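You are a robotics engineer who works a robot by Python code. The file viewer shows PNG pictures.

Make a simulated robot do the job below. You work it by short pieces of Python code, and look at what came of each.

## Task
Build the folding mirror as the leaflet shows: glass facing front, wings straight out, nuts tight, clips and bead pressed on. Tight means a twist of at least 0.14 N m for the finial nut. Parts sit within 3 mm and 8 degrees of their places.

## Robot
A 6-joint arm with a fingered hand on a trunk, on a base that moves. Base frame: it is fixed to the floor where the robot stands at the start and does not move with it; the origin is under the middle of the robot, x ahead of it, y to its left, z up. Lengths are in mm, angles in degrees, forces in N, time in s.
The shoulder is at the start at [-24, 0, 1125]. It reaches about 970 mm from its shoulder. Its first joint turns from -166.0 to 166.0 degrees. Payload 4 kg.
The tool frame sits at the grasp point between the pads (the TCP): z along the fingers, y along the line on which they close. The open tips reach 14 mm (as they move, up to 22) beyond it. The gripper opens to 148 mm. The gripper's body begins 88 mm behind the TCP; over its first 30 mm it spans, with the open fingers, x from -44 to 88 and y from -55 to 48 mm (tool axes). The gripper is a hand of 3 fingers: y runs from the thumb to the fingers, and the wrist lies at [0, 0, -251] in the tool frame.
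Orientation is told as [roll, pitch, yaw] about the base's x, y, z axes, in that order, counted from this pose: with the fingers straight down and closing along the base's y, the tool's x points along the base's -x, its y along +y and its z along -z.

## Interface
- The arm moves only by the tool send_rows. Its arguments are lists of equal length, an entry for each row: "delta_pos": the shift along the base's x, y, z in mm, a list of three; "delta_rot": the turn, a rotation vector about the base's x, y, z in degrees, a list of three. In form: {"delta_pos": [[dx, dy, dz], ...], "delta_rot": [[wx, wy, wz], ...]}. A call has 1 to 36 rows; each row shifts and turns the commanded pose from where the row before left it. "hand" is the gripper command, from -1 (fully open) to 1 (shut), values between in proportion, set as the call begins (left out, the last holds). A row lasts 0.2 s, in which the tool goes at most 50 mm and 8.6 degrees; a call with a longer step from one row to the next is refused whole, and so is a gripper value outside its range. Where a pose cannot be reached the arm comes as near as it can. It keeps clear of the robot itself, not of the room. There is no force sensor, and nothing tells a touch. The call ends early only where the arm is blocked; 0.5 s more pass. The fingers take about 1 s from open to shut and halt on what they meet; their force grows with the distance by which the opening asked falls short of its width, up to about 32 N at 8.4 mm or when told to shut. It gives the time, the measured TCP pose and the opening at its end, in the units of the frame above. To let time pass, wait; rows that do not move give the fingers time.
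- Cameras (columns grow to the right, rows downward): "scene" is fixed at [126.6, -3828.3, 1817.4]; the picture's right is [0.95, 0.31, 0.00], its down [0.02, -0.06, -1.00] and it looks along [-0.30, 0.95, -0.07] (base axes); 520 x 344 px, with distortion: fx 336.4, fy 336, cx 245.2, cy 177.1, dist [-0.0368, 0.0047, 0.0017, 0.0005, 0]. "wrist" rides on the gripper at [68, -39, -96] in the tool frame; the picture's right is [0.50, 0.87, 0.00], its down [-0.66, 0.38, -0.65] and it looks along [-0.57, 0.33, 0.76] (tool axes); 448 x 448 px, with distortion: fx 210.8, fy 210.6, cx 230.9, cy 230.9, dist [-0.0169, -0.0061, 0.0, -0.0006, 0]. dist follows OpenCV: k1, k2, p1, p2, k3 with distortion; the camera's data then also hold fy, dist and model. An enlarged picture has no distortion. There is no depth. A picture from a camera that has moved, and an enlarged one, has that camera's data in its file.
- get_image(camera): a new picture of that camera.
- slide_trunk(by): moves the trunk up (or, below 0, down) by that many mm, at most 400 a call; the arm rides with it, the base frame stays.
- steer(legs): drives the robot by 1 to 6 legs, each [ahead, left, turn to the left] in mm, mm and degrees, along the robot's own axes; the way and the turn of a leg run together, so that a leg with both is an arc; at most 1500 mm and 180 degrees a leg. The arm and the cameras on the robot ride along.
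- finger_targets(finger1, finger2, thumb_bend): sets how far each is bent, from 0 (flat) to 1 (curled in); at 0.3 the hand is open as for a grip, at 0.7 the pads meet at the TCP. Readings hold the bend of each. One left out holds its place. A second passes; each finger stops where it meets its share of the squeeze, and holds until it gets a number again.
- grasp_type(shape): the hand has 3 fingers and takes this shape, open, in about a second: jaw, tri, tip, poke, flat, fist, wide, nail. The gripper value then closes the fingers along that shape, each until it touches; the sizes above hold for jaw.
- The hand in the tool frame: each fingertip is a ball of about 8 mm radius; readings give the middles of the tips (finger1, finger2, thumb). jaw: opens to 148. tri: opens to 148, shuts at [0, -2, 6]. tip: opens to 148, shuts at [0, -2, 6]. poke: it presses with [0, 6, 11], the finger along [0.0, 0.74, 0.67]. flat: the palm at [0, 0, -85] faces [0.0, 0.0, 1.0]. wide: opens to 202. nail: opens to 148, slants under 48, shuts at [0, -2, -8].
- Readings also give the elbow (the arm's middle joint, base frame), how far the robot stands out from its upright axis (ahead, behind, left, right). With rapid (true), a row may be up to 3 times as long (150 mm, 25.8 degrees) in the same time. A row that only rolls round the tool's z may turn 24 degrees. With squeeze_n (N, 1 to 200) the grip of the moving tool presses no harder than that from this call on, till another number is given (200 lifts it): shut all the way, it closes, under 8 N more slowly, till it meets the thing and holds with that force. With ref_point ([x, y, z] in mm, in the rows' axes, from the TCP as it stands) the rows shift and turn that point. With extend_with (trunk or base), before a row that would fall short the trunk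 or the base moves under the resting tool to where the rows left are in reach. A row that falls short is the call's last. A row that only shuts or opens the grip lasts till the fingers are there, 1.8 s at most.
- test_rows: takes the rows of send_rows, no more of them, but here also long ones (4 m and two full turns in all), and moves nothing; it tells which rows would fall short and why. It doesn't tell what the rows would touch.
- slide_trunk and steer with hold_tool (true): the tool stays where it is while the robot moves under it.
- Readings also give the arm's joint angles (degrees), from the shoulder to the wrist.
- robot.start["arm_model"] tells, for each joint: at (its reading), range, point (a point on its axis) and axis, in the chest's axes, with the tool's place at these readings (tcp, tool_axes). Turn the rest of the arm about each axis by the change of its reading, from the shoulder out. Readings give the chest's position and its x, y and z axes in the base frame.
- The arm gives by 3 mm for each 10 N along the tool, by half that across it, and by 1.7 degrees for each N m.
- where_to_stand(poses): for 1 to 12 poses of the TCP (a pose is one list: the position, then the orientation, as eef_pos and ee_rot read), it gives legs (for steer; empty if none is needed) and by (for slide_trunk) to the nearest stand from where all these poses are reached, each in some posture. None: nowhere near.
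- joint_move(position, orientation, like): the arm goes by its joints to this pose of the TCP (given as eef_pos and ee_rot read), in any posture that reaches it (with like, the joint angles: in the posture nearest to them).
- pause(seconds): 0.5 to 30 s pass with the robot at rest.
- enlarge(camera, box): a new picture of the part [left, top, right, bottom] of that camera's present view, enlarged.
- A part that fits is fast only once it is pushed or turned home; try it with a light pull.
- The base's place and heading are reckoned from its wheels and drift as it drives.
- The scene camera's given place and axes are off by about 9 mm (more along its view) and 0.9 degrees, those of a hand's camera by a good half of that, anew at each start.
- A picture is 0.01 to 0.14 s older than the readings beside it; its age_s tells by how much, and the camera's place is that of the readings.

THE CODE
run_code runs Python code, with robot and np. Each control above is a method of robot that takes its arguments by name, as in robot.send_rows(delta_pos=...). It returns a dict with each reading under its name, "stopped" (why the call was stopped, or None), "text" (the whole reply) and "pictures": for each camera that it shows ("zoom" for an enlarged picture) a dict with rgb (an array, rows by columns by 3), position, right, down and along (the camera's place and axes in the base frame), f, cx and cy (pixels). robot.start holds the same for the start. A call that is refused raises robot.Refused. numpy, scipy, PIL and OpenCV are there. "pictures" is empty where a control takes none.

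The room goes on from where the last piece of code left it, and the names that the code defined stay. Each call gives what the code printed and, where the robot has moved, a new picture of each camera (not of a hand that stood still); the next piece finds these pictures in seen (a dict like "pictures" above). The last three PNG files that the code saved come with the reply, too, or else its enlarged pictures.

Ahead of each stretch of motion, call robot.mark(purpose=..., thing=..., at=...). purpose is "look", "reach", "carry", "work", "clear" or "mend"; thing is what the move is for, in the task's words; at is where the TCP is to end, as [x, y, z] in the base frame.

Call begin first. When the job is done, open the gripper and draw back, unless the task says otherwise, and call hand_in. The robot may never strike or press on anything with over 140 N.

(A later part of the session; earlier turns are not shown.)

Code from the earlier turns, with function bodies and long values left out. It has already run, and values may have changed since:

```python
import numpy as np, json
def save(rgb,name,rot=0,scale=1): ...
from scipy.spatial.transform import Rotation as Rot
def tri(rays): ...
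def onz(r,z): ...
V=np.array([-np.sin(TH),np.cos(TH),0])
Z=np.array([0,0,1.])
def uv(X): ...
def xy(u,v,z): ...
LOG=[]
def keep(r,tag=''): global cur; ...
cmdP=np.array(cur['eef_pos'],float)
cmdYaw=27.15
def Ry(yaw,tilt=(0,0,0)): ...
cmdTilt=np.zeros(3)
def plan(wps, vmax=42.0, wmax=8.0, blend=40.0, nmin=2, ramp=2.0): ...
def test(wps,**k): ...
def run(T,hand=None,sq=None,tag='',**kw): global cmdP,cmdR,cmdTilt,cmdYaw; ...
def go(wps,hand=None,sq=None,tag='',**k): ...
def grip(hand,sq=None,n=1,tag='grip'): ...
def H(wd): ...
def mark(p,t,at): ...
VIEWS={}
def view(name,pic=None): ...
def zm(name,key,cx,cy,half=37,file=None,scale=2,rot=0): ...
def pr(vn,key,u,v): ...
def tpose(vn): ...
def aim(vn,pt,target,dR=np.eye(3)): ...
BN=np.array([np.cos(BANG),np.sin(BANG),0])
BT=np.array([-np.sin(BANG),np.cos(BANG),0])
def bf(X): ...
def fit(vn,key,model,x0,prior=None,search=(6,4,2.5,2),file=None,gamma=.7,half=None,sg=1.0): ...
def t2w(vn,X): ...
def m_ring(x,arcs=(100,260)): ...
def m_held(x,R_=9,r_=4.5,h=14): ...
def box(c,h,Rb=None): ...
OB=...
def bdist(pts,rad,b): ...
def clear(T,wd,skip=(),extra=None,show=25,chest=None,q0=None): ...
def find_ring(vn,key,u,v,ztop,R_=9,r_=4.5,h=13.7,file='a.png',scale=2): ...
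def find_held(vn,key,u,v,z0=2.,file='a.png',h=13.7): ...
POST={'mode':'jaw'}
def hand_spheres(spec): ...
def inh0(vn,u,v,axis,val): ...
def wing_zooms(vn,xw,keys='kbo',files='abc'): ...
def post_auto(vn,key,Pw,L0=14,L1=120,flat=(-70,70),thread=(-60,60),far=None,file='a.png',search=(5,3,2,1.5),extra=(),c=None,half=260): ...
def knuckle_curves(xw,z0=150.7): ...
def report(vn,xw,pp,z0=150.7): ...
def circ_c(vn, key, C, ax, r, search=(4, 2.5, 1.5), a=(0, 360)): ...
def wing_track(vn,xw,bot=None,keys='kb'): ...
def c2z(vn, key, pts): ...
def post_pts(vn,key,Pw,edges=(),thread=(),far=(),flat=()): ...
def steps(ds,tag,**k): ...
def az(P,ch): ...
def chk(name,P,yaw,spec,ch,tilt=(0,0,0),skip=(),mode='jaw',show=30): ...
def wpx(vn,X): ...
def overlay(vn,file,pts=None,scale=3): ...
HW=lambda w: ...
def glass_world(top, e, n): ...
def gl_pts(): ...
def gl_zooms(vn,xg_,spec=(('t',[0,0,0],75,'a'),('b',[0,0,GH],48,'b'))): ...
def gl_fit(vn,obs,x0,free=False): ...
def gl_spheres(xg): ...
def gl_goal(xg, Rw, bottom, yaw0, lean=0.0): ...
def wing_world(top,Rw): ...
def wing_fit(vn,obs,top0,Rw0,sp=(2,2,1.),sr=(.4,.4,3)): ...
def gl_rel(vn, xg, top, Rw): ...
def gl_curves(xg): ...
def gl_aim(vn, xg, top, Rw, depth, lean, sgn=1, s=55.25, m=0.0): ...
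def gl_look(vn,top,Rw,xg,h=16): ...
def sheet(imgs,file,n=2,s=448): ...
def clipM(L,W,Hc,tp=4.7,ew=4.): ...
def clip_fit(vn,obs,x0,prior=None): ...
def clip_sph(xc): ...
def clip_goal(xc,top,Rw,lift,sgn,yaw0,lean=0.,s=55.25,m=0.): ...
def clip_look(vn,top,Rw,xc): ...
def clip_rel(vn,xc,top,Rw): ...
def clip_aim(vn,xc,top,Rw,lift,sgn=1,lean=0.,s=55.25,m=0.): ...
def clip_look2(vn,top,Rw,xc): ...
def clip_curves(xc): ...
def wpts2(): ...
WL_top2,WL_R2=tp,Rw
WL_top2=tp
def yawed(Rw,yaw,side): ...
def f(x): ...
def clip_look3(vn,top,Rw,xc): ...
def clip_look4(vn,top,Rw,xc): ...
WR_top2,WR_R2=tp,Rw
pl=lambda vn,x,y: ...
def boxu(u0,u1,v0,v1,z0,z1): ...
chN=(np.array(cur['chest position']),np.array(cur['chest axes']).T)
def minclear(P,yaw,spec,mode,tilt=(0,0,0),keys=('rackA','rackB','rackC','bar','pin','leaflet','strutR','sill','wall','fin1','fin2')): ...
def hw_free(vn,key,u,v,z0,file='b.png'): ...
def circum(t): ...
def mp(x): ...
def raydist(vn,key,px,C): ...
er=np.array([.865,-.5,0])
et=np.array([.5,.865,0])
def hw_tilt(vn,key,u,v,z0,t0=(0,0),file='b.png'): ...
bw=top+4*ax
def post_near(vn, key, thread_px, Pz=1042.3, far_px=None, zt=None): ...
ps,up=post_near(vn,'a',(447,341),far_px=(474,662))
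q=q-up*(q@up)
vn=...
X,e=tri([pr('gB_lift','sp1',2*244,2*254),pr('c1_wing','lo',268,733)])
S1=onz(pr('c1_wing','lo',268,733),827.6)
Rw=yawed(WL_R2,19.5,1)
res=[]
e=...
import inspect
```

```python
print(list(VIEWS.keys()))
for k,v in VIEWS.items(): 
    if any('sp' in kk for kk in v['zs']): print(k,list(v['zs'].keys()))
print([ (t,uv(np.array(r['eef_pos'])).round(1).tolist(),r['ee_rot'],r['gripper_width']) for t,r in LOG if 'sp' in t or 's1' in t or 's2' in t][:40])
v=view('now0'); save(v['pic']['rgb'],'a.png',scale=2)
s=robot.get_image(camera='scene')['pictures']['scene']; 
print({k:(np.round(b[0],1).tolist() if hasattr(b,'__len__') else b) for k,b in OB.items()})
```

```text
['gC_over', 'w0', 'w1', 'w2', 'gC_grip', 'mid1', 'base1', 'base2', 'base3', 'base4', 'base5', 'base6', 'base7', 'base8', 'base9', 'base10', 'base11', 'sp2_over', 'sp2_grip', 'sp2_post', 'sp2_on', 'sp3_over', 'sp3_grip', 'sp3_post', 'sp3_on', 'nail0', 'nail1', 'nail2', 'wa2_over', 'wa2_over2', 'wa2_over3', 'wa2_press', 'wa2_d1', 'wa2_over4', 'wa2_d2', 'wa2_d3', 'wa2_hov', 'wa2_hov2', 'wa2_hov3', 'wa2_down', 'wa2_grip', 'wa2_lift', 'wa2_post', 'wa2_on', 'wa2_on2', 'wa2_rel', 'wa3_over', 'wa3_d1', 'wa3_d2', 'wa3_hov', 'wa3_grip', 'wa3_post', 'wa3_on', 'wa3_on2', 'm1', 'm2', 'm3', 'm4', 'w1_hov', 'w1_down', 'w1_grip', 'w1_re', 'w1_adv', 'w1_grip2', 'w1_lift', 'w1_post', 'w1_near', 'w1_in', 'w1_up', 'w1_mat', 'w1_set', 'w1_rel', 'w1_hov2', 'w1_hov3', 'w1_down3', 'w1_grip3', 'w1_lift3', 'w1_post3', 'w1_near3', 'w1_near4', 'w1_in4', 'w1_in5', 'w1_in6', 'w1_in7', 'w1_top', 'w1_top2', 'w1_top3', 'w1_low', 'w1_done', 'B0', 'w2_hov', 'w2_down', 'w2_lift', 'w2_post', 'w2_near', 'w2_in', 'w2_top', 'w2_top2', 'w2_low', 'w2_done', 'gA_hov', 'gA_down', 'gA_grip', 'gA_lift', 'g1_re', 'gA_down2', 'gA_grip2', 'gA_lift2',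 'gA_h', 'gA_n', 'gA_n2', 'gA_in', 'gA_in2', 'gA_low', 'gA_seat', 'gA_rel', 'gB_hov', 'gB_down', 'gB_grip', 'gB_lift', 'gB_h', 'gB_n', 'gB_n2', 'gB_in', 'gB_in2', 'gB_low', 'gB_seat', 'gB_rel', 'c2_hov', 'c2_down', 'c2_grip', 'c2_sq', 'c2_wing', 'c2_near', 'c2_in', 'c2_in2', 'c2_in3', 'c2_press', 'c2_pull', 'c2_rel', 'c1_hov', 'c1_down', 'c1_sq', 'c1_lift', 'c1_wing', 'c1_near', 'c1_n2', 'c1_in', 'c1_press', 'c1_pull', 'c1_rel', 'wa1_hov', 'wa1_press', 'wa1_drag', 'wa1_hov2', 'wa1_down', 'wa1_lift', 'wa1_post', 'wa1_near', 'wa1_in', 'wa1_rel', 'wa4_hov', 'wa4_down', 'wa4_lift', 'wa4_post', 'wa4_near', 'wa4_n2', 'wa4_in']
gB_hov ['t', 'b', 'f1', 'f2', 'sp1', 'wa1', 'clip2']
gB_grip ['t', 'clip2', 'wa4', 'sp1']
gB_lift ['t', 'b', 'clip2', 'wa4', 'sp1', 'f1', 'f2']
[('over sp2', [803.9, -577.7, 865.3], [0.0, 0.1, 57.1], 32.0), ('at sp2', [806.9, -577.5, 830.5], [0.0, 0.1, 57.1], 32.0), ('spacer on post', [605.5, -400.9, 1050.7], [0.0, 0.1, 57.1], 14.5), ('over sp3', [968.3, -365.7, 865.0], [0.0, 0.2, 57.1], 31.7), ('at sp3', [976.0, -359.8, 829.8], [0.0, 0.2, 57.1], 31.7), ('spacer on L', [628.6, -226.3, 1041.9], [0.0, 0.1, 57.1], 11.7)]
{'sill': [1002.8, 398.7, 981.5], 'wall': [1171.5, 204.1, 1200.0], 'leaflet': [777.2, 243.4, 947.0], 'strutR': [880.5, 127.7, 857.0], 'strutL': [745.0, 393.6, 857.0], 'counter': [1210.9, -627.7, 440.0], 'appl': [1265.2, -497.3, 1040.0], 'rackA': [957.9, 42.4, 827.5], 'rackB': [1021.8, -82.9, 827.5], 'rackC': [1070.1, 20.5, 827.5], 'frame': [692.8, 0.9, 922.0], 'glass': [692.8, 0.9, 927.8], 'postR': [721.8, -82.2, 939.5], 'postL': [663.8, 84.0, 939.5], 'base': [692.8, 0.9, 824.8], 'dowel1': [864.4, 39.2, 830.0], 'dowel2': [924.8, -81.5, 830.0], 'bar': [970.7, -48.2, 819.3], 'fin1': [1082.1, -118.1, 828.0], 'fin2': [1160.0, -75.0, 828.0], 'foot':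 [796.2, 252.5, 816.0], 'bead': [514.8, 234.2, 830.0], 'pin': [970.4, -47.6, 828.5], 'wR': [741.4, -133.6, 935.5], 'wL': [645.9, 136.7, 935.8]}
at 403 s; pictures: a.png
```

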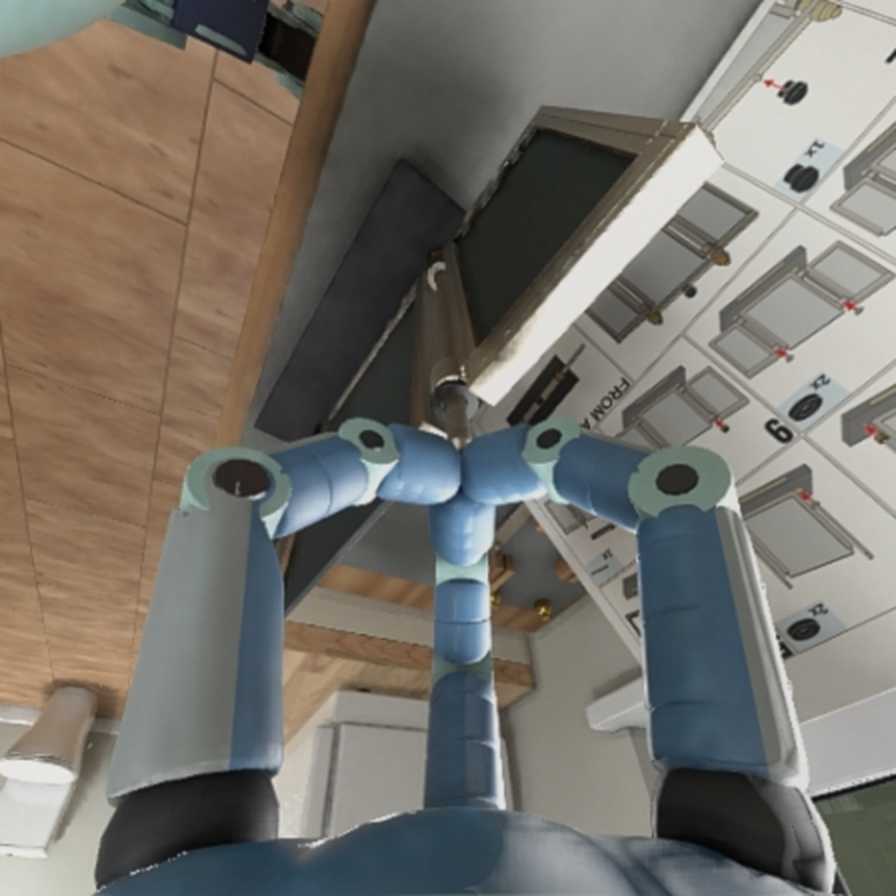

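```python
tags=[t for t,r in LOG]
i=tags.index('over sp2')
for t,r in LOG[i-2:i+22]: print(t,r['t'],uv(np.array(r['eef_pos'])).round(1),r['ee_rot'],r['gripper_width'])
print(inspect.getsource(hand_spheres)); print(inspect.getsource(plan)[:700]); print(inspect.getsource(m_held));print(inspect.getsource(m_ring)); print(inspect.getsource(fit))
print(chN)
```

```text
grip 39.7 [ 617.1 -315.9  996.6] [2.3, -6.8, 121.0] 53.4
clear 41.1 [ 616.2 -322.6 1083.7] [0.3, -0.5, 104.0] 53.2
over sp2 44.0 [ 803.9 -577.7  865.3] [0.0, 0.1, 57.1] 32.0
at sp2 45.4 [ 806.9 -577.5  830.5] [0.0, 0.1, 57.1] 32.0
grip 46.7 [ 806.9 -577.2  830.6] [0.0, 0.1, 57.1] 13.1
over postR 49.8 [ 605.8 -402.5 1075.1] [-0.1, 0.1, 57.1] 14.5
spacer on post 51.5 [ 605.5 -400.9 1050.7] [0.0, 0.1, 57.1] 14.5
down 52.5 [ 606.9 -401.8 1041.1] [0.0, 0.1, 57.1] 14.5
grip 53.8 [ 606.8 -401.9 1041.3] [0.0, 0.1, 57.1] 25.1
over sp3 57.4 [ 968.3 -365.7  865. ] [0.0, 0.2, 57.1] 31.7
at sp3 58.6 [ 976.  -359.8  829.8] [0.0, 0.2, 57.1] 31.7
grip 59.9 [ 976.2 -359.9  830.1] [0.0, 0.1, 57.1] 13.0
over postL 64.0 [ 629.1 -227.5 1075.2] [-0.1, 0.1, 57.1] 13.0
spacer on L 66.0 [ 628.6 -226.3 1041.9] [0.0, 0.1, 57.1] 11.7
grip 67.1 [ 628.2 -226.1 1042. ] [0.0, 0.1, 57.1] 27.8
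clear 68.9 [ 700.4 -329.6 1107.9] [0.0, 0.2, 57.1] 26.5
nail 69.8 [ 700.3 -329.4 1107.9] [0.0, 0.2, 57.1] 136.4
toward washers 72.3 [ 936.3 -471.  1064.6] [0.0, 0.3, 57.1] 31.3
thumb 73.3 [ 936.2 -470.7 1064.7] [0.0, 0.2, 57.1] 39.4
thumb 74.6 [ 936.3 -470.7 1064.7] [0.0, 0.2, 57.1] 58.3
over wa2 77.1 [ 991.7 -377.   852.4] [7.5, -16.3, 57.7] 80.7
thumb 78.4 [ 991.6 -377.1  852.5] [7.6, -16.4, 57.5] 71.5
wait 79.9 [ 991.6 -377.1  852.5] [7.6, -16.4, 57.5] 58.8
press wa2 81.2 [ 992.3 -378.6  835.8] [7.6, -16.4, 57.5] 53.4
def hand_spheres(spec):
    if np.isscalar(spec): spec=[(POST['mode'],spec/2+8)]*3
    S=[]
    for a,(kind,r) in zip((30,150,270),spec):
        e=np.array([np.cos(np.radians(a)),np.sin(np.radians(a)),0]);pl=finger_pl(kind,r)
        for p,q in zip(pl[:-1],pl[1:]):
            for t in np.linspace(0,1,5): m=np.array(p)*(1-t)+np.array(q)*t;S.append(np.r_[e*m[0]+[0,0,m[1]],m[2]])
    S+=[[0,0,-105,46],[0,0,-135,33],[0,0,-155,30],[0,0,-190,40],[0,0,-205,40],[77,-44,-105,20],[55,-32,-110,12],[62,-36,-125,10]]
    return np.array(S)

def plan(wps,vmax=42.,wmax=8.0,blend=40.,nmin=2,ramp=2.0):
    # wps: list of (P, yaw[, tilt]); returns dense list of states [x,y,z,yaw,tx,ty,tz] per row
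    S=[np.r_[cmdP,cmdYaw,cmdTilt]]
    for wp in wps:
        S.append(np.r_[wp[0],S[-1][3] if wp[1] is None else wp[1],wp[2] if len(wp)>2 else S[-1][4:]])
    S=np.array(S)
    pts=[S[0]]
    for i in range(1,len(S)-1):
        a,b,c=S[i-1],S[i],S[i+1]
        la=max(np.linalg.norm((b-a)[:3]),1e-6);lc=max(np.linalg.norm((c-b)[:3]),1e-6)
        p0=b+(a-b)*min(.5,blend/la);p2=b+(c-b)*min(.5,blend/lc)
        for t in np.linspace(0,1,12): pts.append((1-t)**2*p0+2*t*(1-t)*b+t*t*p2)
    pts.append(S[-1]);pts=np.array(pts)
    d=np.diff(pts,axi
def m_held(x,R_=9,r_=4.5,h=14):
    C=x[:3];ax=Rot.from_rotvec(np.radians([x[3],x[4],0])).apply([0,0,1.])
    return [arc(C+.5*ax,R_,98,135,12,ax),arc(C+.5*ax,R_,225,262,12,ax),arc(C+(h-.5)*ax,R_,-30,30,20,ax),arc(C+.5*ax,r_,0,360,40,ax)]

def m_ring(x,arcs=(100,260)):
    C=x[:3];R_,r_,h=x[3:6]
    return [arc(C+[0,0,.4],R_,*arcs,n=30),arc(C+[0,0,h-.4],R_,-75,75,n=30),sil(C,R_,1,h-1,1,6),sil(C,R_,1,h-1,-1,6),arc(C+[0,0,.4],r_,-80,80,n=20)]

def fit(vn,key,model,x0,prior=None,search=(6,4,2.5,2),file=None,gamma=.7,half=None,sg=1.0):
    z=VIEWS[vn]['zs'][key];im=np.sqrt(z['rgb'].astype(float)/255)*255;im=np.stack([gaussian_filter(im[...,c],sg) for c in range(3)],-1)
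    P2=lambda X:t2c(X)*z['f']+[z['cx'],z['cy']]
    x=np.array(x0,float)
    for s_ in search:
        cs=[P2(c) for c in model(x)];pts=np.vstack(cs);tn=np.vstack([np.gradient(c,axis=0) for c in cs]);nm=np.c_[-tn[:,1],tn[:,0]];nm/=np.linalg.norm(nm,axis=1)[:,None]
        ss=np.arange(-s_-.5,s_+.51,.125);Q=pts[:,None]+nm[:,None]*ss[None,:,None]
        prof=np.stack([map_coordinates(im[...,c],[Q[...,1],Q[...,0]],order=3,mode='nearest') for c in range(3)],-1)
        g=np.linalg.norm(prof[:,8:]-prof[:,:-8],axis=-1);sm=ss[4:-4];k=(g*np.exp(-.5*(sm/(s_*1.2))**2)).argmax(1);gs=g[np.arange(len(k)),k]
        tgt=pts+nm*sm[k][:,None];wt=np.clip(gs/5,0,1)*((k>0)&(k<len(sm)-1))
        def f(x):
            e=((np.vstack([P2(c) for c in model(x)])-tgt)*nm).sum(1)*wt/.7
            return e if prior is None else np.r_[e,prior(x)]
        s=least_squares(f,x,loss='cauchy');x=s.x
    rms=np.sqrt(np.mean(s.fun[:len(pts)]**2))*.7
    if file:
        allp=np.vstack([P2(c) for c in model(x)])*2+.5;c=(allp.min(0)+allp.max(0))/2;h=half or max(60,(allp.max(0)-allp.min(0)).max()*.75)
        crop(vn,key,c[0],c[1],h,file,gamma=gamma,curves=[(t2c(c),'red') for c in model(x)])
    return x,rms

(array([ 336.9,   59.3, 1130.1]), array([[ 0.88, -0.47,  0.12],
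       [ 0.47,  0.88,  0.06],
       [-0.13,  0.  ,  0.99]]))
at 403 s; pictures: none, as the robot has not moved
```

```python
for yaw in (-123,-63,-3):
  for tl in (0,3,6):
    tilt=tuple(np.r_[V[:2]*tl,0])
    chk(f'{yaw} {tl}',xy(955,71,830),yaw,32,chN,tilt=tilt,show=60)
print(cur['joint angles'],cur['elbow'],cur['trunk travel left (down, up)'])
for k in ('leaflet','strutL','sill','foot'): print(k,OB[k])
```

```text
-123 0     err 0.0 [-15.  52.   0.  73.  -3.  48.  78.] {'sill': (23, 'cam'), 'wall': (52, 'finger'), 'leaflet': (10, 'arm'), 'strutL': (21, 'finger'), 'foot': (16, 'finger')}
-123 3     err 0.0 [-15.  54.   0.  69.  -1.  53.  76.] {'sill': (22, 'cam'), 'wall': (48, 'cam'), 'leaflet': (18, 'arm'), 'strutL': (23, 'finger'), 'foot': (16, 'finger')}
-123 6     err 0.0 [-14.  56.   0.  65.  -0.  58.  75.] {'sill': (19, 'body'), 'wall': (43, 'cam'), 'leaflet': (21, 'arm'), 'strutL': (26, 'finger'), 'foot': (16, 'finger')}
-63 0      err 0.0 [-15.  52.   0.  73.  -3.  48.  18.] {'sill': (35, 'body'), 'leaflet': (10, 'arm'), 'strutL': (38, 'finger'), 'foot': (4, 'finger')}
-63 3      err 0.0 [-15.  54.   0.  69.  -1.  53.  16.] {'sill': (28, 'body'), 'wall': (58, 'arm'), 'leaflet': (18, 'arm'), 'strutL': (39, 'finger'), 'foot': (5, 'finger')}
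-63 6      err 0.0 [-14.  56.   0.  65.  -0.  58.  15.] {'sill': (19, 'body'), 'wall': (45, 'arm'), 'leaflet': (21, 'arm'), 'strutL': (39, 'finger'), 'foot': (6, 'finger')}
-3 0       err 0.0 [-15.  52.   0.  73.  -3.  48. -42.] {'sill': (35, 'body'), 'wall': (52, 'finger'), 'leaflet': (10, 'arm'), 'strutL': (21, 'finger'), 'foot': (16, 'finger')}
-3 3       err 0.0 [-15.  54.   0.  69.  -1.  53. -44.] {'sill': (28, 'body'), 'wall': (50, 'finger'), 'leaflet': (18, 'arm'), 'strutL': (23, 'finger'), 'foot': (16, 'finger')}
-3 6       err 0.0 [-14.  56.   0.  65.  -0.  58. -45.] {'sill': (19, 'body'), 'wall': (45, 'arm'), 'leaflet': (21, 'arm'), 'strutL': (26, 'finger'), 'foot': (16, 'finger')}
[30.3, -11.1, 0.0, 138.3, 9.2, 43.2, -35.6] [373.4, 98.9, 1500.0] [-275.0, 42.0]
leaflet (array([777.22, 243.38, 947.  ]), array([150., 211.,   3.]), array([[ 0.45, -0.45, -0.77],
       [ 0.23,  0.89, -0.39],
       [ 0.87,  0.  ,  0.5 ]]))
strutL (array([745.  , 393.62, 857.  ]), array([52.5,  7.5, 43. ]), array([[ 0.89, -0.45,  0.  ],
       [ 0.45,  0.89,  0.  ],
       [ 0.  ,  0.  ,  1.  ]]))
sill (array([1002.79,  398.71,  981.5 ]), array([ 45.5, 500. ,  14.5]), array([[ 0.89, -0.45,  0.  ],
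       [ 0.45,  0.89,  0.  ],
       [ 0.  ,  0.  ,  1.  ]]))
foot (array([796.16, 252.47, 816.  ]), array([ 94. , 210.5,   2. ]), array([[ 0.89, -0.45,  0.  ],
       [ 0.45,  0.89,  0.  ],
       [ 0.  ,  0.  ,  1.  ]]))
at 403 s; pictures: none, as the robot has not moved
```

```python
P1=xy(645,-215,1085)
mark('clear','upper washer',P1)
go([(cmdP+[0,0,18],None,(1.3,-1.7,0)),(P1,-60,(0,0,0))],tag='clear wa4',vmax=30,blend=15)
Ph=xy(957,71,866)
mark('reach','spacer',Ph)
keep(robot.grasp_type(shape='jaw'),'jaw');POST['mode']='jaw'
tl=tuple(np.r_[V[:2]*2,0])
wps=[(xy(800,-60,1140),-40,(0,0,0)),(xy(925,60,1140),-25,tl),(xy(962,71,1060),-20,tl),(xy(960,71,930),-20,tl),(Ph,-20,tl)]
T=plan(wps,blend=50);clear(T,32,chest=chN,q0=cur['joint angles'],show=40);test(wps,blend=50)
```

```text
clear wa4 t 404.4 pos [673.3, 100.8, 1083.9] uv [ 645.68 -215.86 1083.9 ] rot [0.3, 0.2, -59.8] w 0.0 j [25.4, -11.9, 0.0, 130.1, 4.1, 55.0, -29.9] stop None
   err(meas-cmd) uv [ 0.68 -0.86 -1.1 ] rot [ 0.32 -0.16  0.2 ] chest [336.8, 59.3, 1130.1]
jaw t 405.3 pos [673.2, 100.8, 1083.7] uv [ 645.59 -215.81 1083.7 ] rot [0.3, 0.2, -59.8] w 142.0 j [25.5, -11.9, 0.0, 130.2, 4.2, 54.9, -30.0] stop None
clearance {'leaflet': (2.4, 14.5, 'cam'), 'sill': (3.6, 15.0, 'finger'), 'strutL': (18.7, 18.0, 'finger'), 'postL': (27.5, 0.0, 'finger'), 'foot': (38.7, 18.0, 'finger')} rows 18 | q min [-15. -12.   0.  61.  -2.  54. -29.] max [ 25.  50.   0. 130.   4.  80. -17.]
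18 rows: every row is in reach
fingertips at the last pose, as now bent (base frame): [[772.0, 555.0, 857.0], [896.0, 511.0, 853.0], [793.0, 422.0, 859.0]]
at 405 s; pictures: scene, wrist
```

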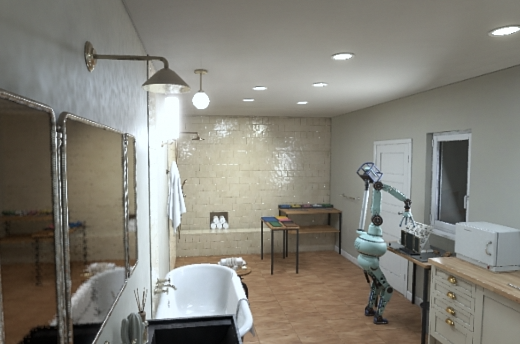

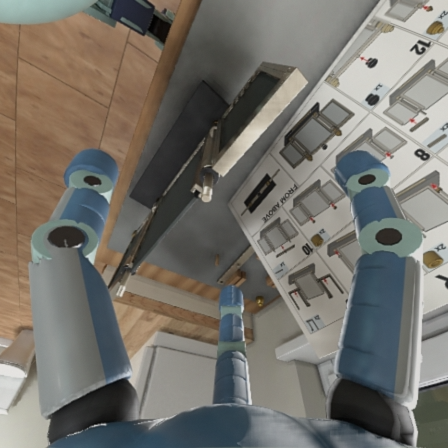

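```python
res=[]
for yaw in range(-130,1,10):
  for u in (935,940,945,950,955):
    for v in (71,90):
      m=min(minclear(xy(u,v,z),yaw,32,'jaw',tilt=tl,keys=('leaflet','sill','wall','strutL'))[0] for z in range(880,1141,15))
      res.append((m,yaw,u,v))
res.sort(reverse=True);print(res[:25])
```

```text
[(np.float64(23.7), -80, 950, 90), (np.float64(23.7), -90, 945, 90), (np.float64(21.2), -80, 945, 90), (np.float64(20.7), -80, 955, 90), (np.float64(20.7), -100, 945, 90), (np.float64(20.7), -100, 945, 71), (np.float64(20.0), -90, 950, 90), (np.float64(18.8), -70, 955, 90), (np.float64(18.8), -80, 940, 90), (np.float64(18.8), -90, 940, 90), (np.float64(18.8), -100, 940, 90), (np.float64(18.8), -110, 940, 90), (np.float64(18.8), -120, 940, 90), (np.float64(18.2), -90, 950, 71), (np.float64(17.8), -110, 945, 90), (np.float64(17.8), -110, 945, 71), (np.float64(17.1), -100, 940, 71), (np.float64(17.1), -110, 940, 71), (np.float64(17.1), -120, 940, 71), (np.float64(16.5), -120, 945, 90), (np.float64(16.5), -120, 945, 71), (np.float64(15.7), -100, 950, 90), (np.float64(15.7), -100, 950, 71), (np.float64(15.3), -70, 950, 90), (np.float64(15.0), -90, 955, 90)]
at 405 s; pictures: none, as the robot has not moved
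```

```python
Ph=xy(955,72,866)
wps=[(xy(800,-60,1140),-75,(0,0,0)),(xy(935,85,1140),-90,tl),(xy(947,85,1040),-90,tl),(xy(947,80,930),-95,tl),(Ph,-103,tl)]
T=plan(wps,blend=50);clear(T,32,chest=chN,q0=cur['joint angles'],show=40);test(wps,blend=50)
chk('g',xy(955,71,830),-103,32,chN,tilt=tl,show=60)
```

```text
clearance {'sill': (18.2, 16.5, 'finger'), 'leaflet': (24.8, 15.5, 'body'), 'postL': (27.5, 0.0, 'finger'), 'foot': (39.7, 19.0, 'finger')} rows 19 | q min [-17. -12.   0.  61.  -2.  54. -29.] max [ 25.  50.   0. 130.   4.  81.  57.]
19 rows: every row is in reach
fingertips at the last pose, as now bent (base frame): [[869.0, 552.0, 853.0], [841.0, 423.0, 856.0], [741.0, 515.0, 859.0]]
g          err 0.0 [-15.  53.   0.  71.  -2.  51.  57.] {'sill': (31, 'body'), 'wall': (54, 'finger'), 'leaflet': (15, 'arm'), 'strutL': (39, 'finger'), 'foot': (14, 'finger')}
at 405 s; pictures: scene, wrist
```

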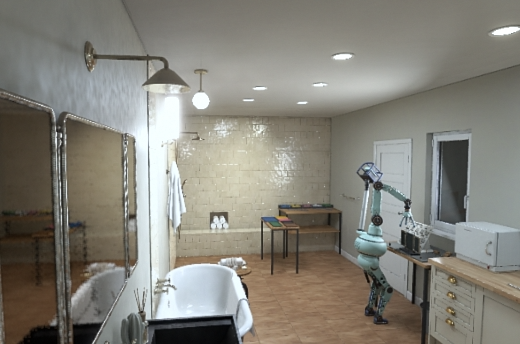

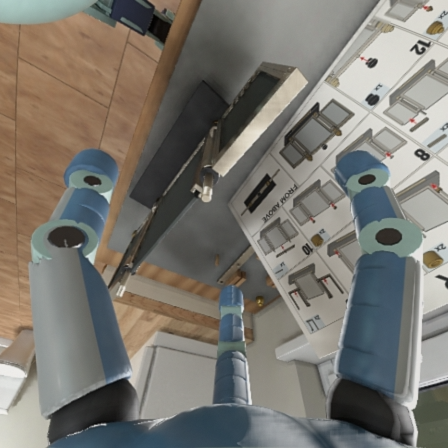

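```python
r=run(plan(wps,blend=50),hand=H(32),sq=10,tag='over sp4')
v=view('sp4_hov');v['sp']=(1.5,.2);save(v['pic']['rgb'],'a.png',scale=2)
print(wpx('sp4_hov',xy(955,71,827)) if True else 0)
```

```text
over sp4 t 409.7 pos [817.8, 498.3, 864.3] uv [954.89  72.72 864.3 ] rot [-1.8, -1.5, -103.0] w 32.6 j [-14.9, 49.6, 0.0, 71.0, -1.6, 54.1, 56.7] stop None
   err(meas-cmd) uv [-0.11  0.72 -1.7 ] rot [-0.15  0.31 -0.02] chest [336.9, 59.4, 1130.1]
(array([[233.52, 200.37]]), array([160.45]))
at 410 s; pictures: scene, wrist, a.png
```

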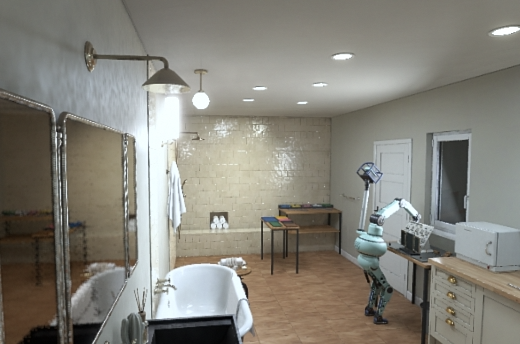

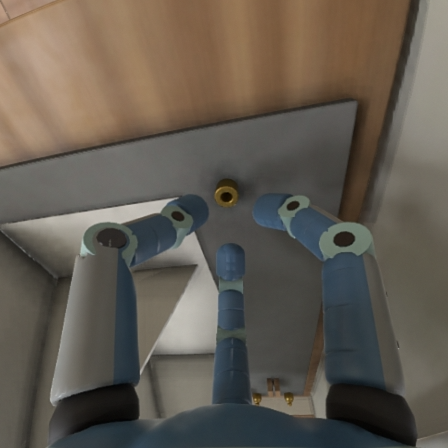

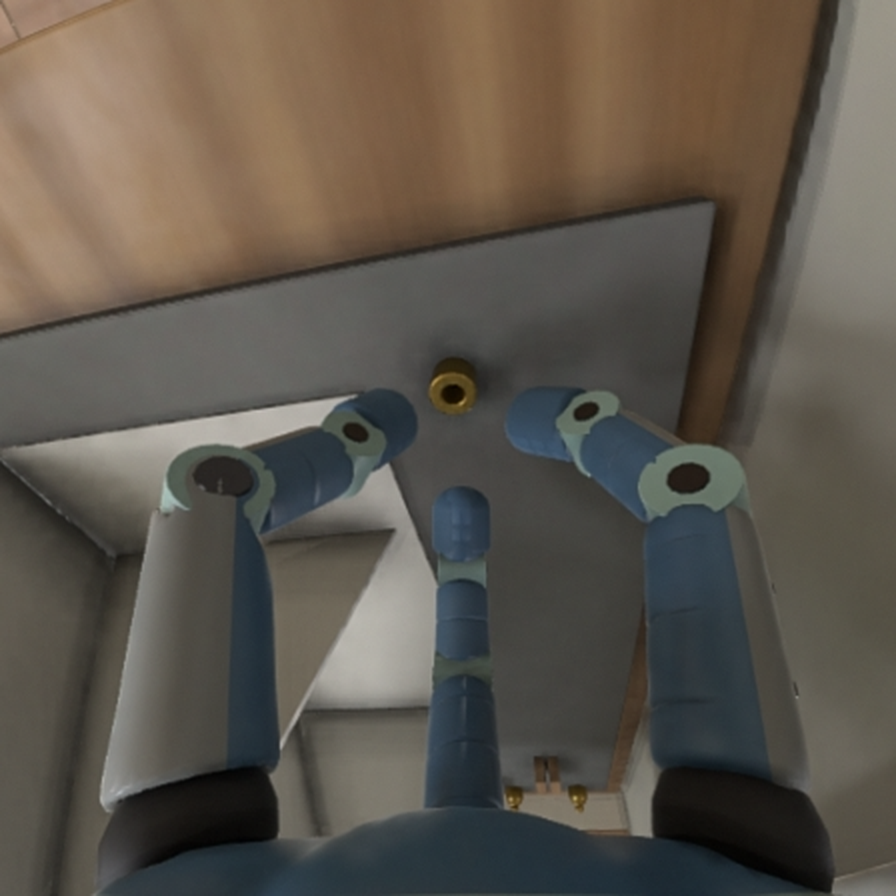

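```python
print(cur['fingertips'],cur['bend'])
zm('sp4_hov','s',227,193,37,'b.png')
```

```text
[[21.0, 12.1, 6.2], [-21.5, 11.0, 6.3], [-0.3, -23.0, 5.7]] [0.61, 0.61, 0.61]
at 410 s; pictures: b.png
```

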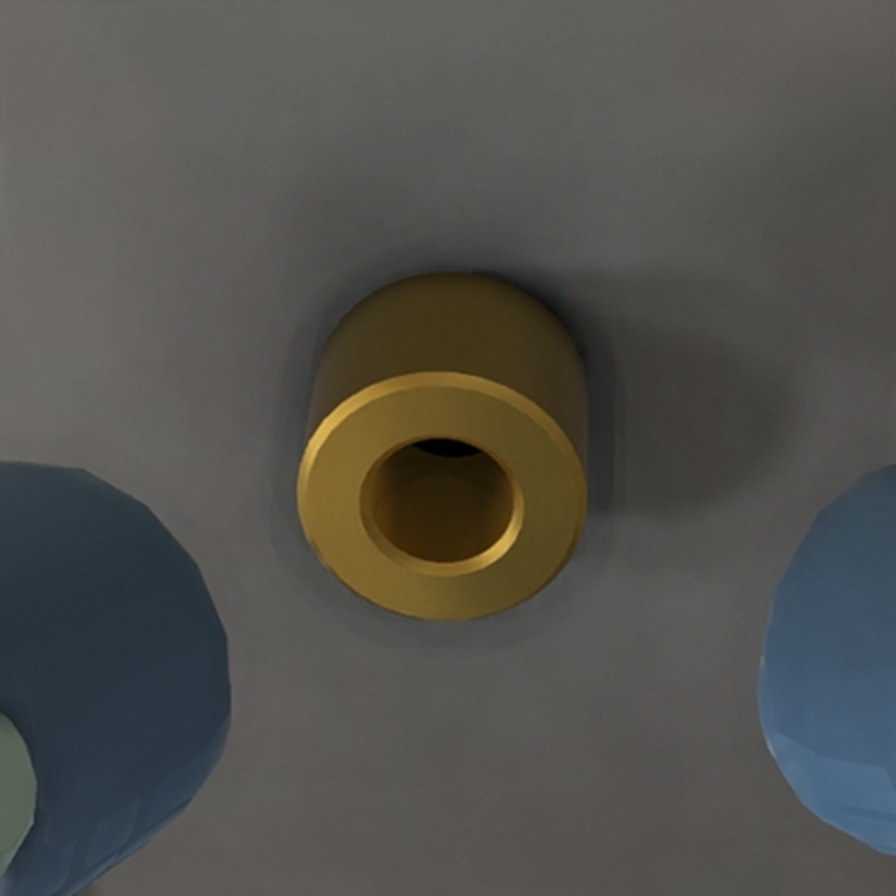

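```python
x=find_ring('sp4_hov','s',442,497,827.7)
print(VIEWS['sp4_hov']['cmdP'],tpose('sp4_hov')[1])
```

```text
ring [ 0.11 -3.16 37.47  9.    4.15 13.5 ] rms 0.42 world [950.59  74.82 827.69]
[818.22 497.71 866.  ] [817.43 498.03 865.04]
at 410 s; pictures: a.png
```

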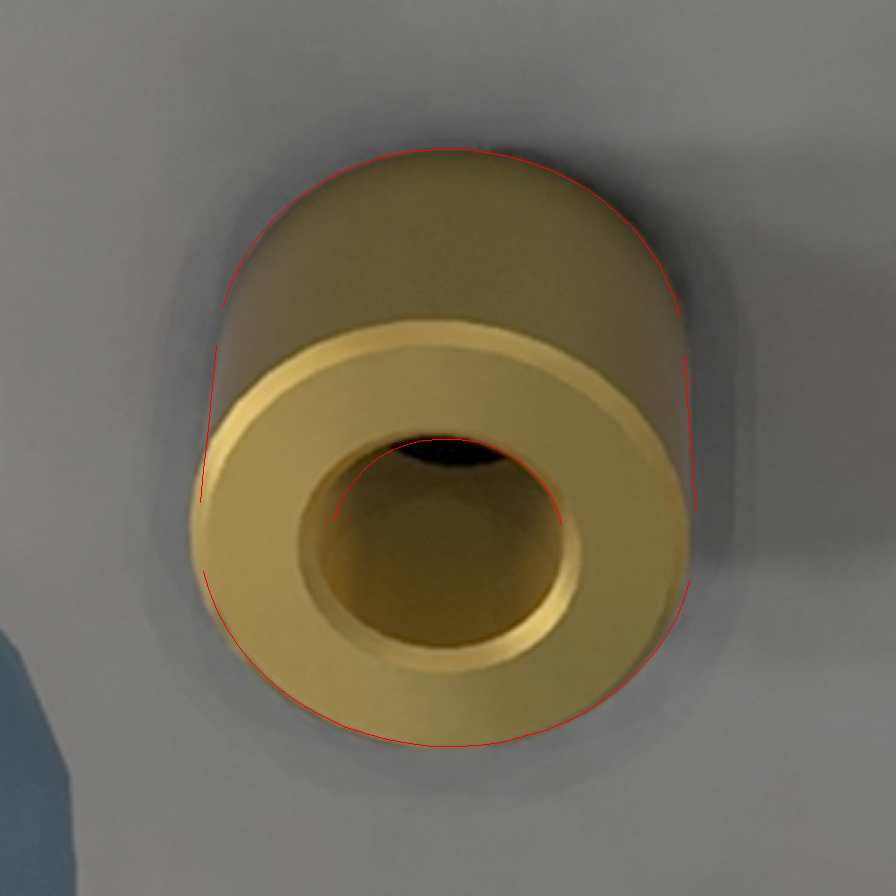

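```python
Cw=t2w('sp4_hov',x[:3]+[-.1,-.2,0])
Pg,yg,tg=aim('sp4_hov',np.array([0,0,2.5]),Cw)
print(uv(Pg),yg,tg)
mark('reach','spacer',Pg)
go([(Pg+[0,0,12],None),(Pg,None)],tag='at sp4',vmax=14,blend=8)
v=view('sp4_down');v['sp']=(1.5,.2);zm('sp4_down','s',231,231,50,'a.png');print(cur['fingertips'])
```

```text
[951.03  74.23 831.16] -103.0 [-0.91  1.78  0.  ]
at sp4 t 411.0 pos [813.5, 497.5, 829.5] uv [950.69  73.95 829.5 ] rot [-1.8, -1.5, -103.0] w 32.6 j [-15.0, 52.6, 0.0, 71.4, -1.6, 50.8, 56.9] stop None
   err(meas-cmd) uv [-0.34 -0.27 -1.66] rot [-0.15  0.31 -0.02] chest [337.0, 59.3, 1130.1]
[[21.0, 12.1, 6.2], [-21.5, 11.0, 6.3], [-0.3, -23.0, 5.7]]
at 411 s; pictures: scene, wrist, a.png
```

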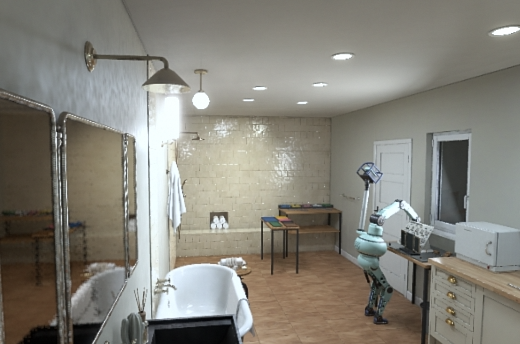

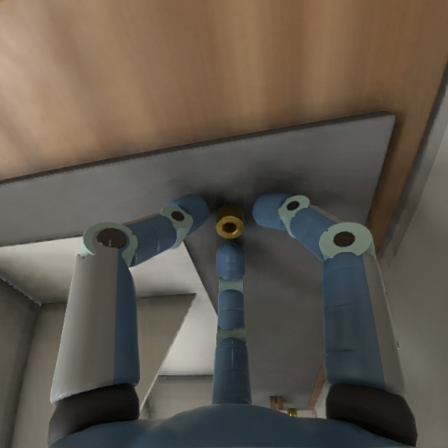

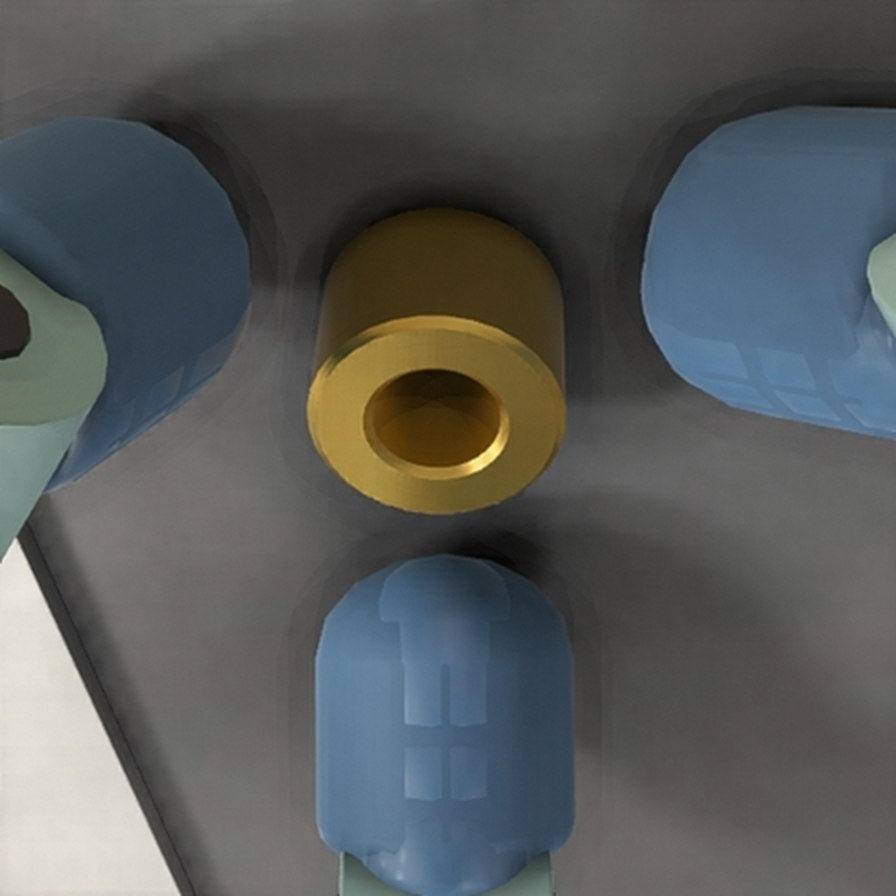

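```python
grip(1,10,1,'grip sp4')
v=view('sp4_grip');v['sp']=(1.5,.2);zm('sp4_grip','s',231,225,37,'b.png');print(cur['fingertips'])
print([(t,uv(np.array(r['eef_pos'])).round(1),r['ee_rot']) for t,r in LOG[-16:-5]])
for n in ('wa4_post','wa4_near','wa4_n2','wa4_in'): print(n,uv(VIEWS[n]['cmdP']),uv(tpose(n)[1]))
```

```text
grip sp4 t 412.6 pos [813.5, 497.5, 829.4] uv [950.69  73.95 829.4 ] rot [-1.6, -1.3, -103.0] w 15.0 j [-15.0, 52.6, 0.0, 71.5, -1.6, 50.7, 56.9] stop None
   err(meas-cmd) uv [-0.34 -0.27 -1.76] rot [ 0.    0.07 -0.02] chest [336.9, 59.3, 1130.1]
[[12.6, 8.5, 6.2], [-11.1, 6.3, 4.9], [0.5, -14.9, 5.5]]
[('wa1_in2', array([ 608.8, -399.4, 1033.4]), [0.0, 0.1, -65.9]), ('wa1_rel', array([ 608.8, -399.4, 1033.4]), [0.0, 0.1, -65.9]), ('wa4_hov', array([980.2, -40.5, 843.2]), [1.7, -0.1, -63.1]), ('wa4_down', array([988.3, -44.8, 814.3]), [1.6, -0.1, -63.1]), ('wa4_touch', array([990.1, -42.3, 813.1]), [1.7, -0.1, -63.1]), ('wa4_grip', array([990.2, -42.2, 813.1]), [1.7, -0.1, -63.1]), ('wa4_lift', array([982. , -42. , 841.8]), [1.8, -0.2, -63.1]), ('wa4_post', array([ 629.8, -229.4, 1055.6]), [0.1, 0.0, -63.0]), ('wa4_near', array([ 629.3, -225.3, 1047.8]), [4.1, 0.5, -62.9]), ('wa4_n2', array([ 627.4, -225.6, 1043.8]), [4.0, 0.6, -62.9]), ('wa4_in', array([ 628.9, -225.7, 1039. ]), [4.0, 0.5, -62.9])]
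wa4_post [ 630.6  -225.56 1057.3 ] [ 630.05 -229.76 1055.75]
wa4_near [ 630.16 -222.58 1048.13] [ 629.48 -225.21 1048.19]
wa4_n2 [ 629.66 -224.61 1045.33] [ 627.92 -226.53 1044.02]
wa4_in [ 629.57 -224.92 1041.33] [ 629.01 -226.6  1039.74]
at 413 s; pictures: scene, wrist, b.png
```

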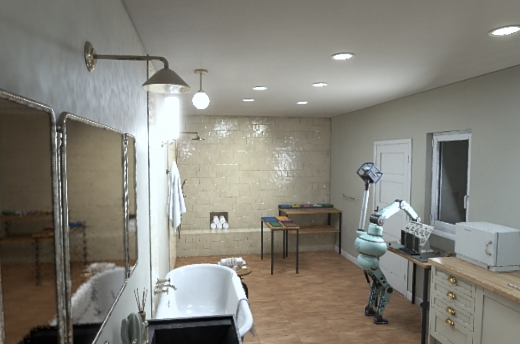

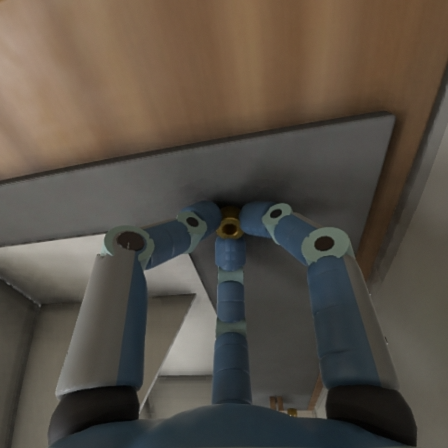

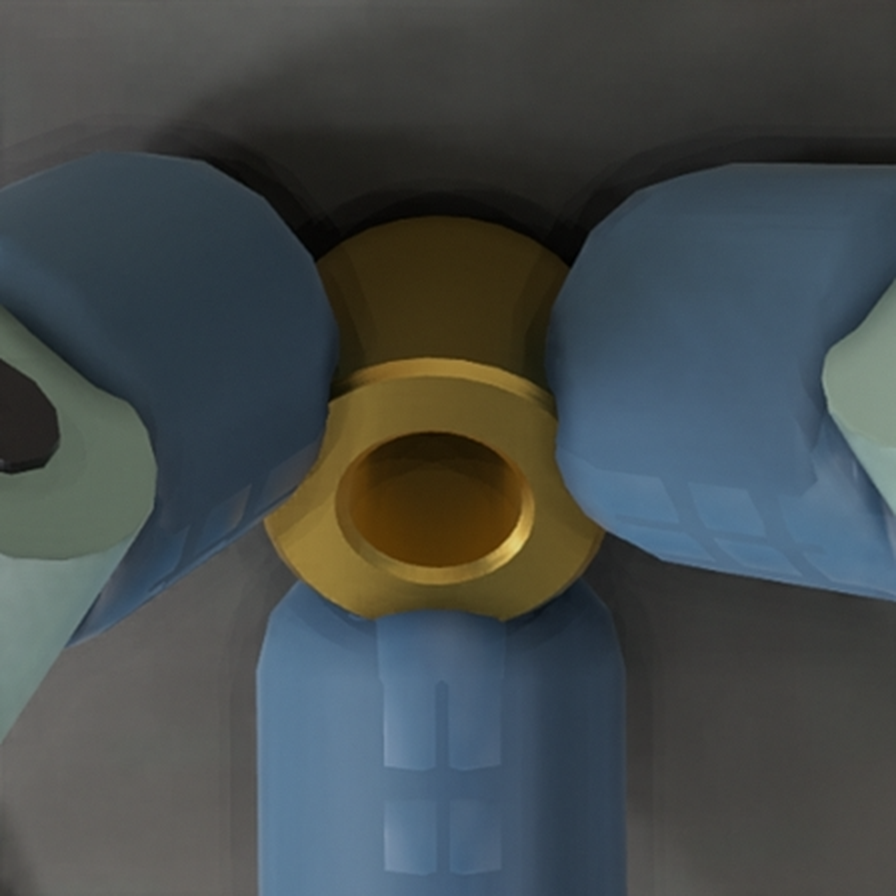

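```python
Ph=xy(630.3,-224.0,1070)
wps=[(cmdP+[0,0,30],None),(xy(947,80,930),-95,tl),(xy(947,85,1040),-90,tl),(xy(935,85,1142),-90,tl),(xy(800,-60,1142),-75,(0,0,0)),(xy(640,-215,1105),-63,(0,0,0)),(Ph,-63,(0,0,0))]
T=plan(wps,blend=45);clear(T,16,chest=chN,q0=cur['joint angles'],show=40,extra=np.array([[0,0,9,11]]))
mark('carry','spacer',Ph)
r=run(T,tag='sp4 post')
v=view('sp4_post');v['sp']=(1.5,.2);zm('sp4_post','s',231,212,37,'b.png');print(cur['fingertips'])
```

```text
clearance {'postL': (6.0, 20.0, 'held'), 'leaflet': (13.4, 0.0, 'arm'), 'foot': (14.8, 0.0, 'finger'), 'sill': (23.9, 3.5, 'finger'), 'wL': (31.7, 20.0, 'held'), 'glass': (34.4, 20.0, 'held'), 'strutL': (36.6, 0.0, 'finger')} rows 20 | q min [-17. -13.   0.  60.  -2.  51. -30.] max [ 28.  53.   0. 133.   4.  82.  57.]
sp4 post t 417.0 pos [662.4, 84.8, 1068.6] uv [ 628.7  -225.17 1068.6 ] rot [0.0, 0.0, -63.2] w 14.5 j [28.2, -12.1, 0.0, 133.2, 4.5, 52.3, -29.6] stop None
   err(meas-cmd) uv [-1.6  -1.17 -1.4 ] rot [ 0.   0.  -0.2] chest [337.0, 59.3, 1130.1]
[[11.6, 6.9, 6.4], [-9.5, 5.4, 5.2], [0.0, -16.1, 5.1]]
at 417 s; pictures: scene, wrist, b.png
```

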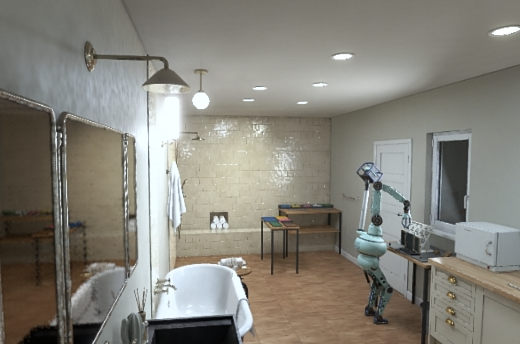

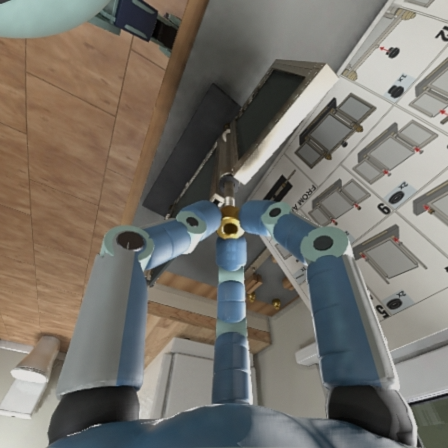

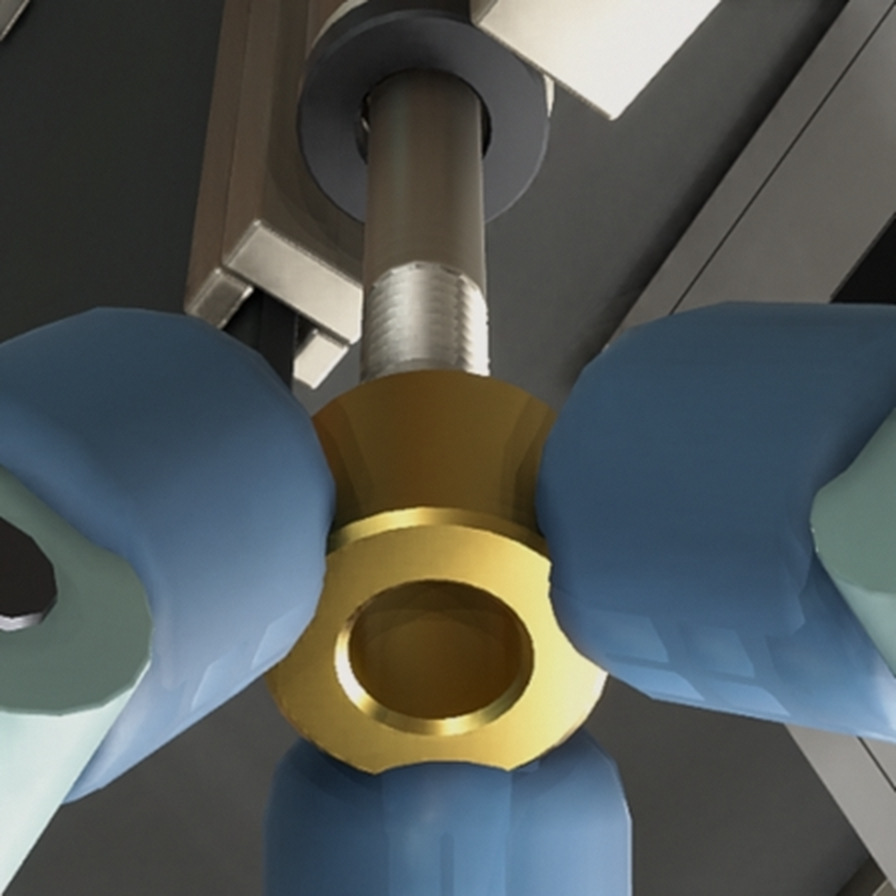

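```python
b=find_held('sp4_post','s',435,657,z0=2.,file='a.png')
res,up=post_near('sp4_post','s',(425,262));print(res,up)
C=post_auto('sp4_post','s',t2w('sp4_post',res[0]),L0=5,L1=33,flat=None,file='b.png',search=(3,2,1.5))
# clip end corner
for px in ((612,118),(472,18)):
    X=onz(pr('sp4_post','s',*px),1017);print(uv(X),(X-t2w('sp4_post',C))@BT,(X-t2w('sp4_post',C))@BN)
```

```text
held [ 1.23 -1.21  0.38 -1.42 -1.75] rms 0.26 bottom [ 0.81 -0.87 14.07]
[array([-2.33,  0.17, 26.61])] [ 0. -0. -1.]
post [-2.21  0.06 26.61] uv [ 629.11 -226.74 1042.3 ] r 3.97 rms 0.31
[ 636.67 -214.98 1017.  ] 12.665494734832837 5.900972502555707
[ 625.11 -213.37 1017.  ] 12.705792197701529 -5.7654722912351115
at 417 s; pictures: a.png, b.png
```

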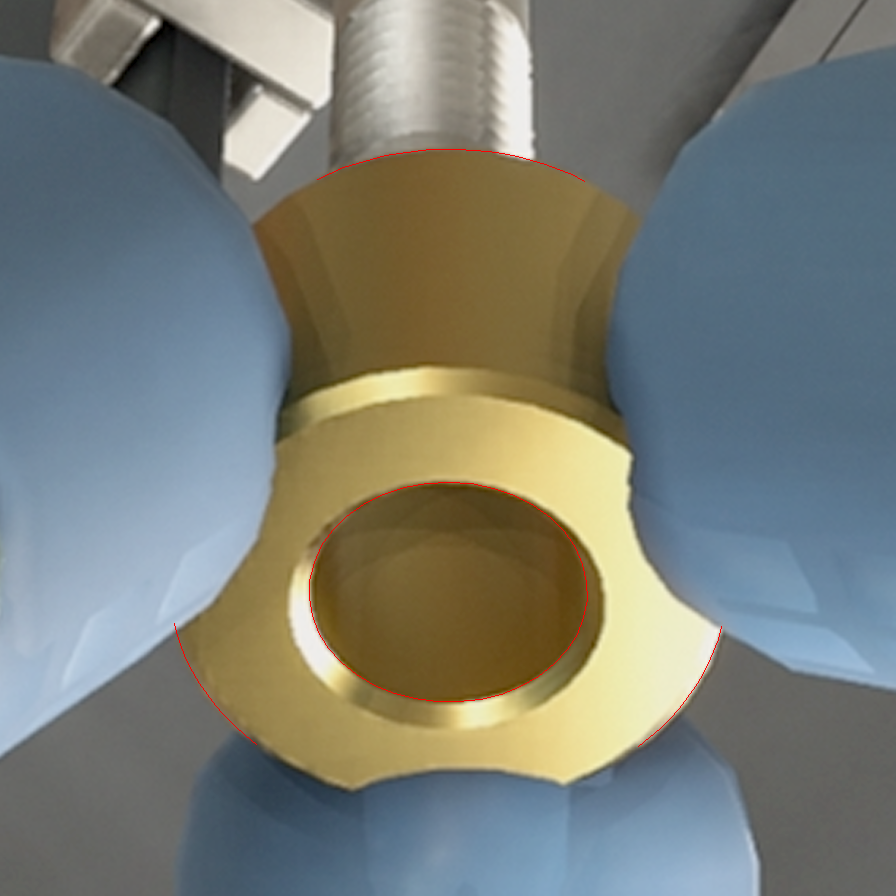

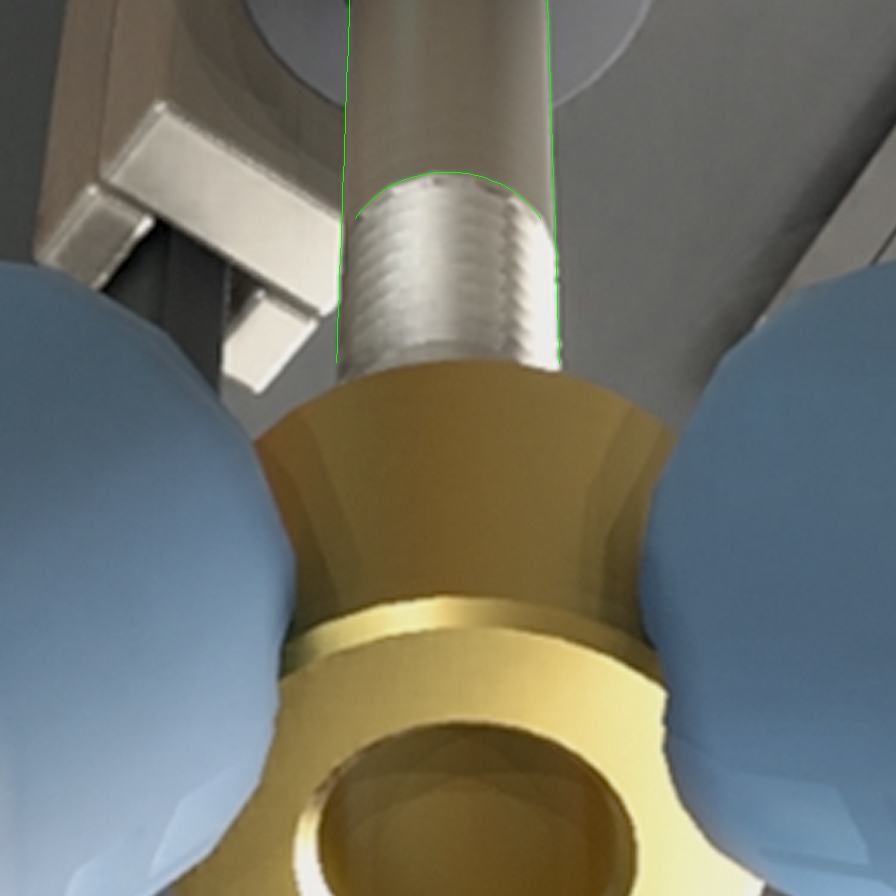

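```python
bb=np.array([.35,-.6,14.7]);Cw=t2w('sp4_post',C)
Pn,_,_=aim('sp4_post',bb,Cw+[0,0,2.5]);print(uv(Pn))
go([(Pn+[0,0,4],None),(Pn,None)],tag='sp4 near',vmax=5,blend=3)
v=view('sp4_near');v['sp']=(1.5,.2);zm('sp4_near','s',231,212,37,'b.png');print(uv(tpose('sp4_near')[1]))
```

```text
[ 630.94 -226.56 1060.59]
sp4 near t 417.9 pos [665.3, 86.3, 1058.5] uv [ 631.97 -225.15 1058.5 ] rot [-0.2, -0.1, -62.9] w 13.9 j [28.3, -10.8, 0.0, 133.9, 4.6, 50.4, -30.2] stop None
   err(meas-cmd) uv [ 1.02  1.42 -2.09] rot [-0.18  0.13  0.1 ] chest [337.0, 59.3, 1130.1]
[ 631.22 -226.16 1058.45]
at 418 s; pictures: scene, wrist, b.png
```

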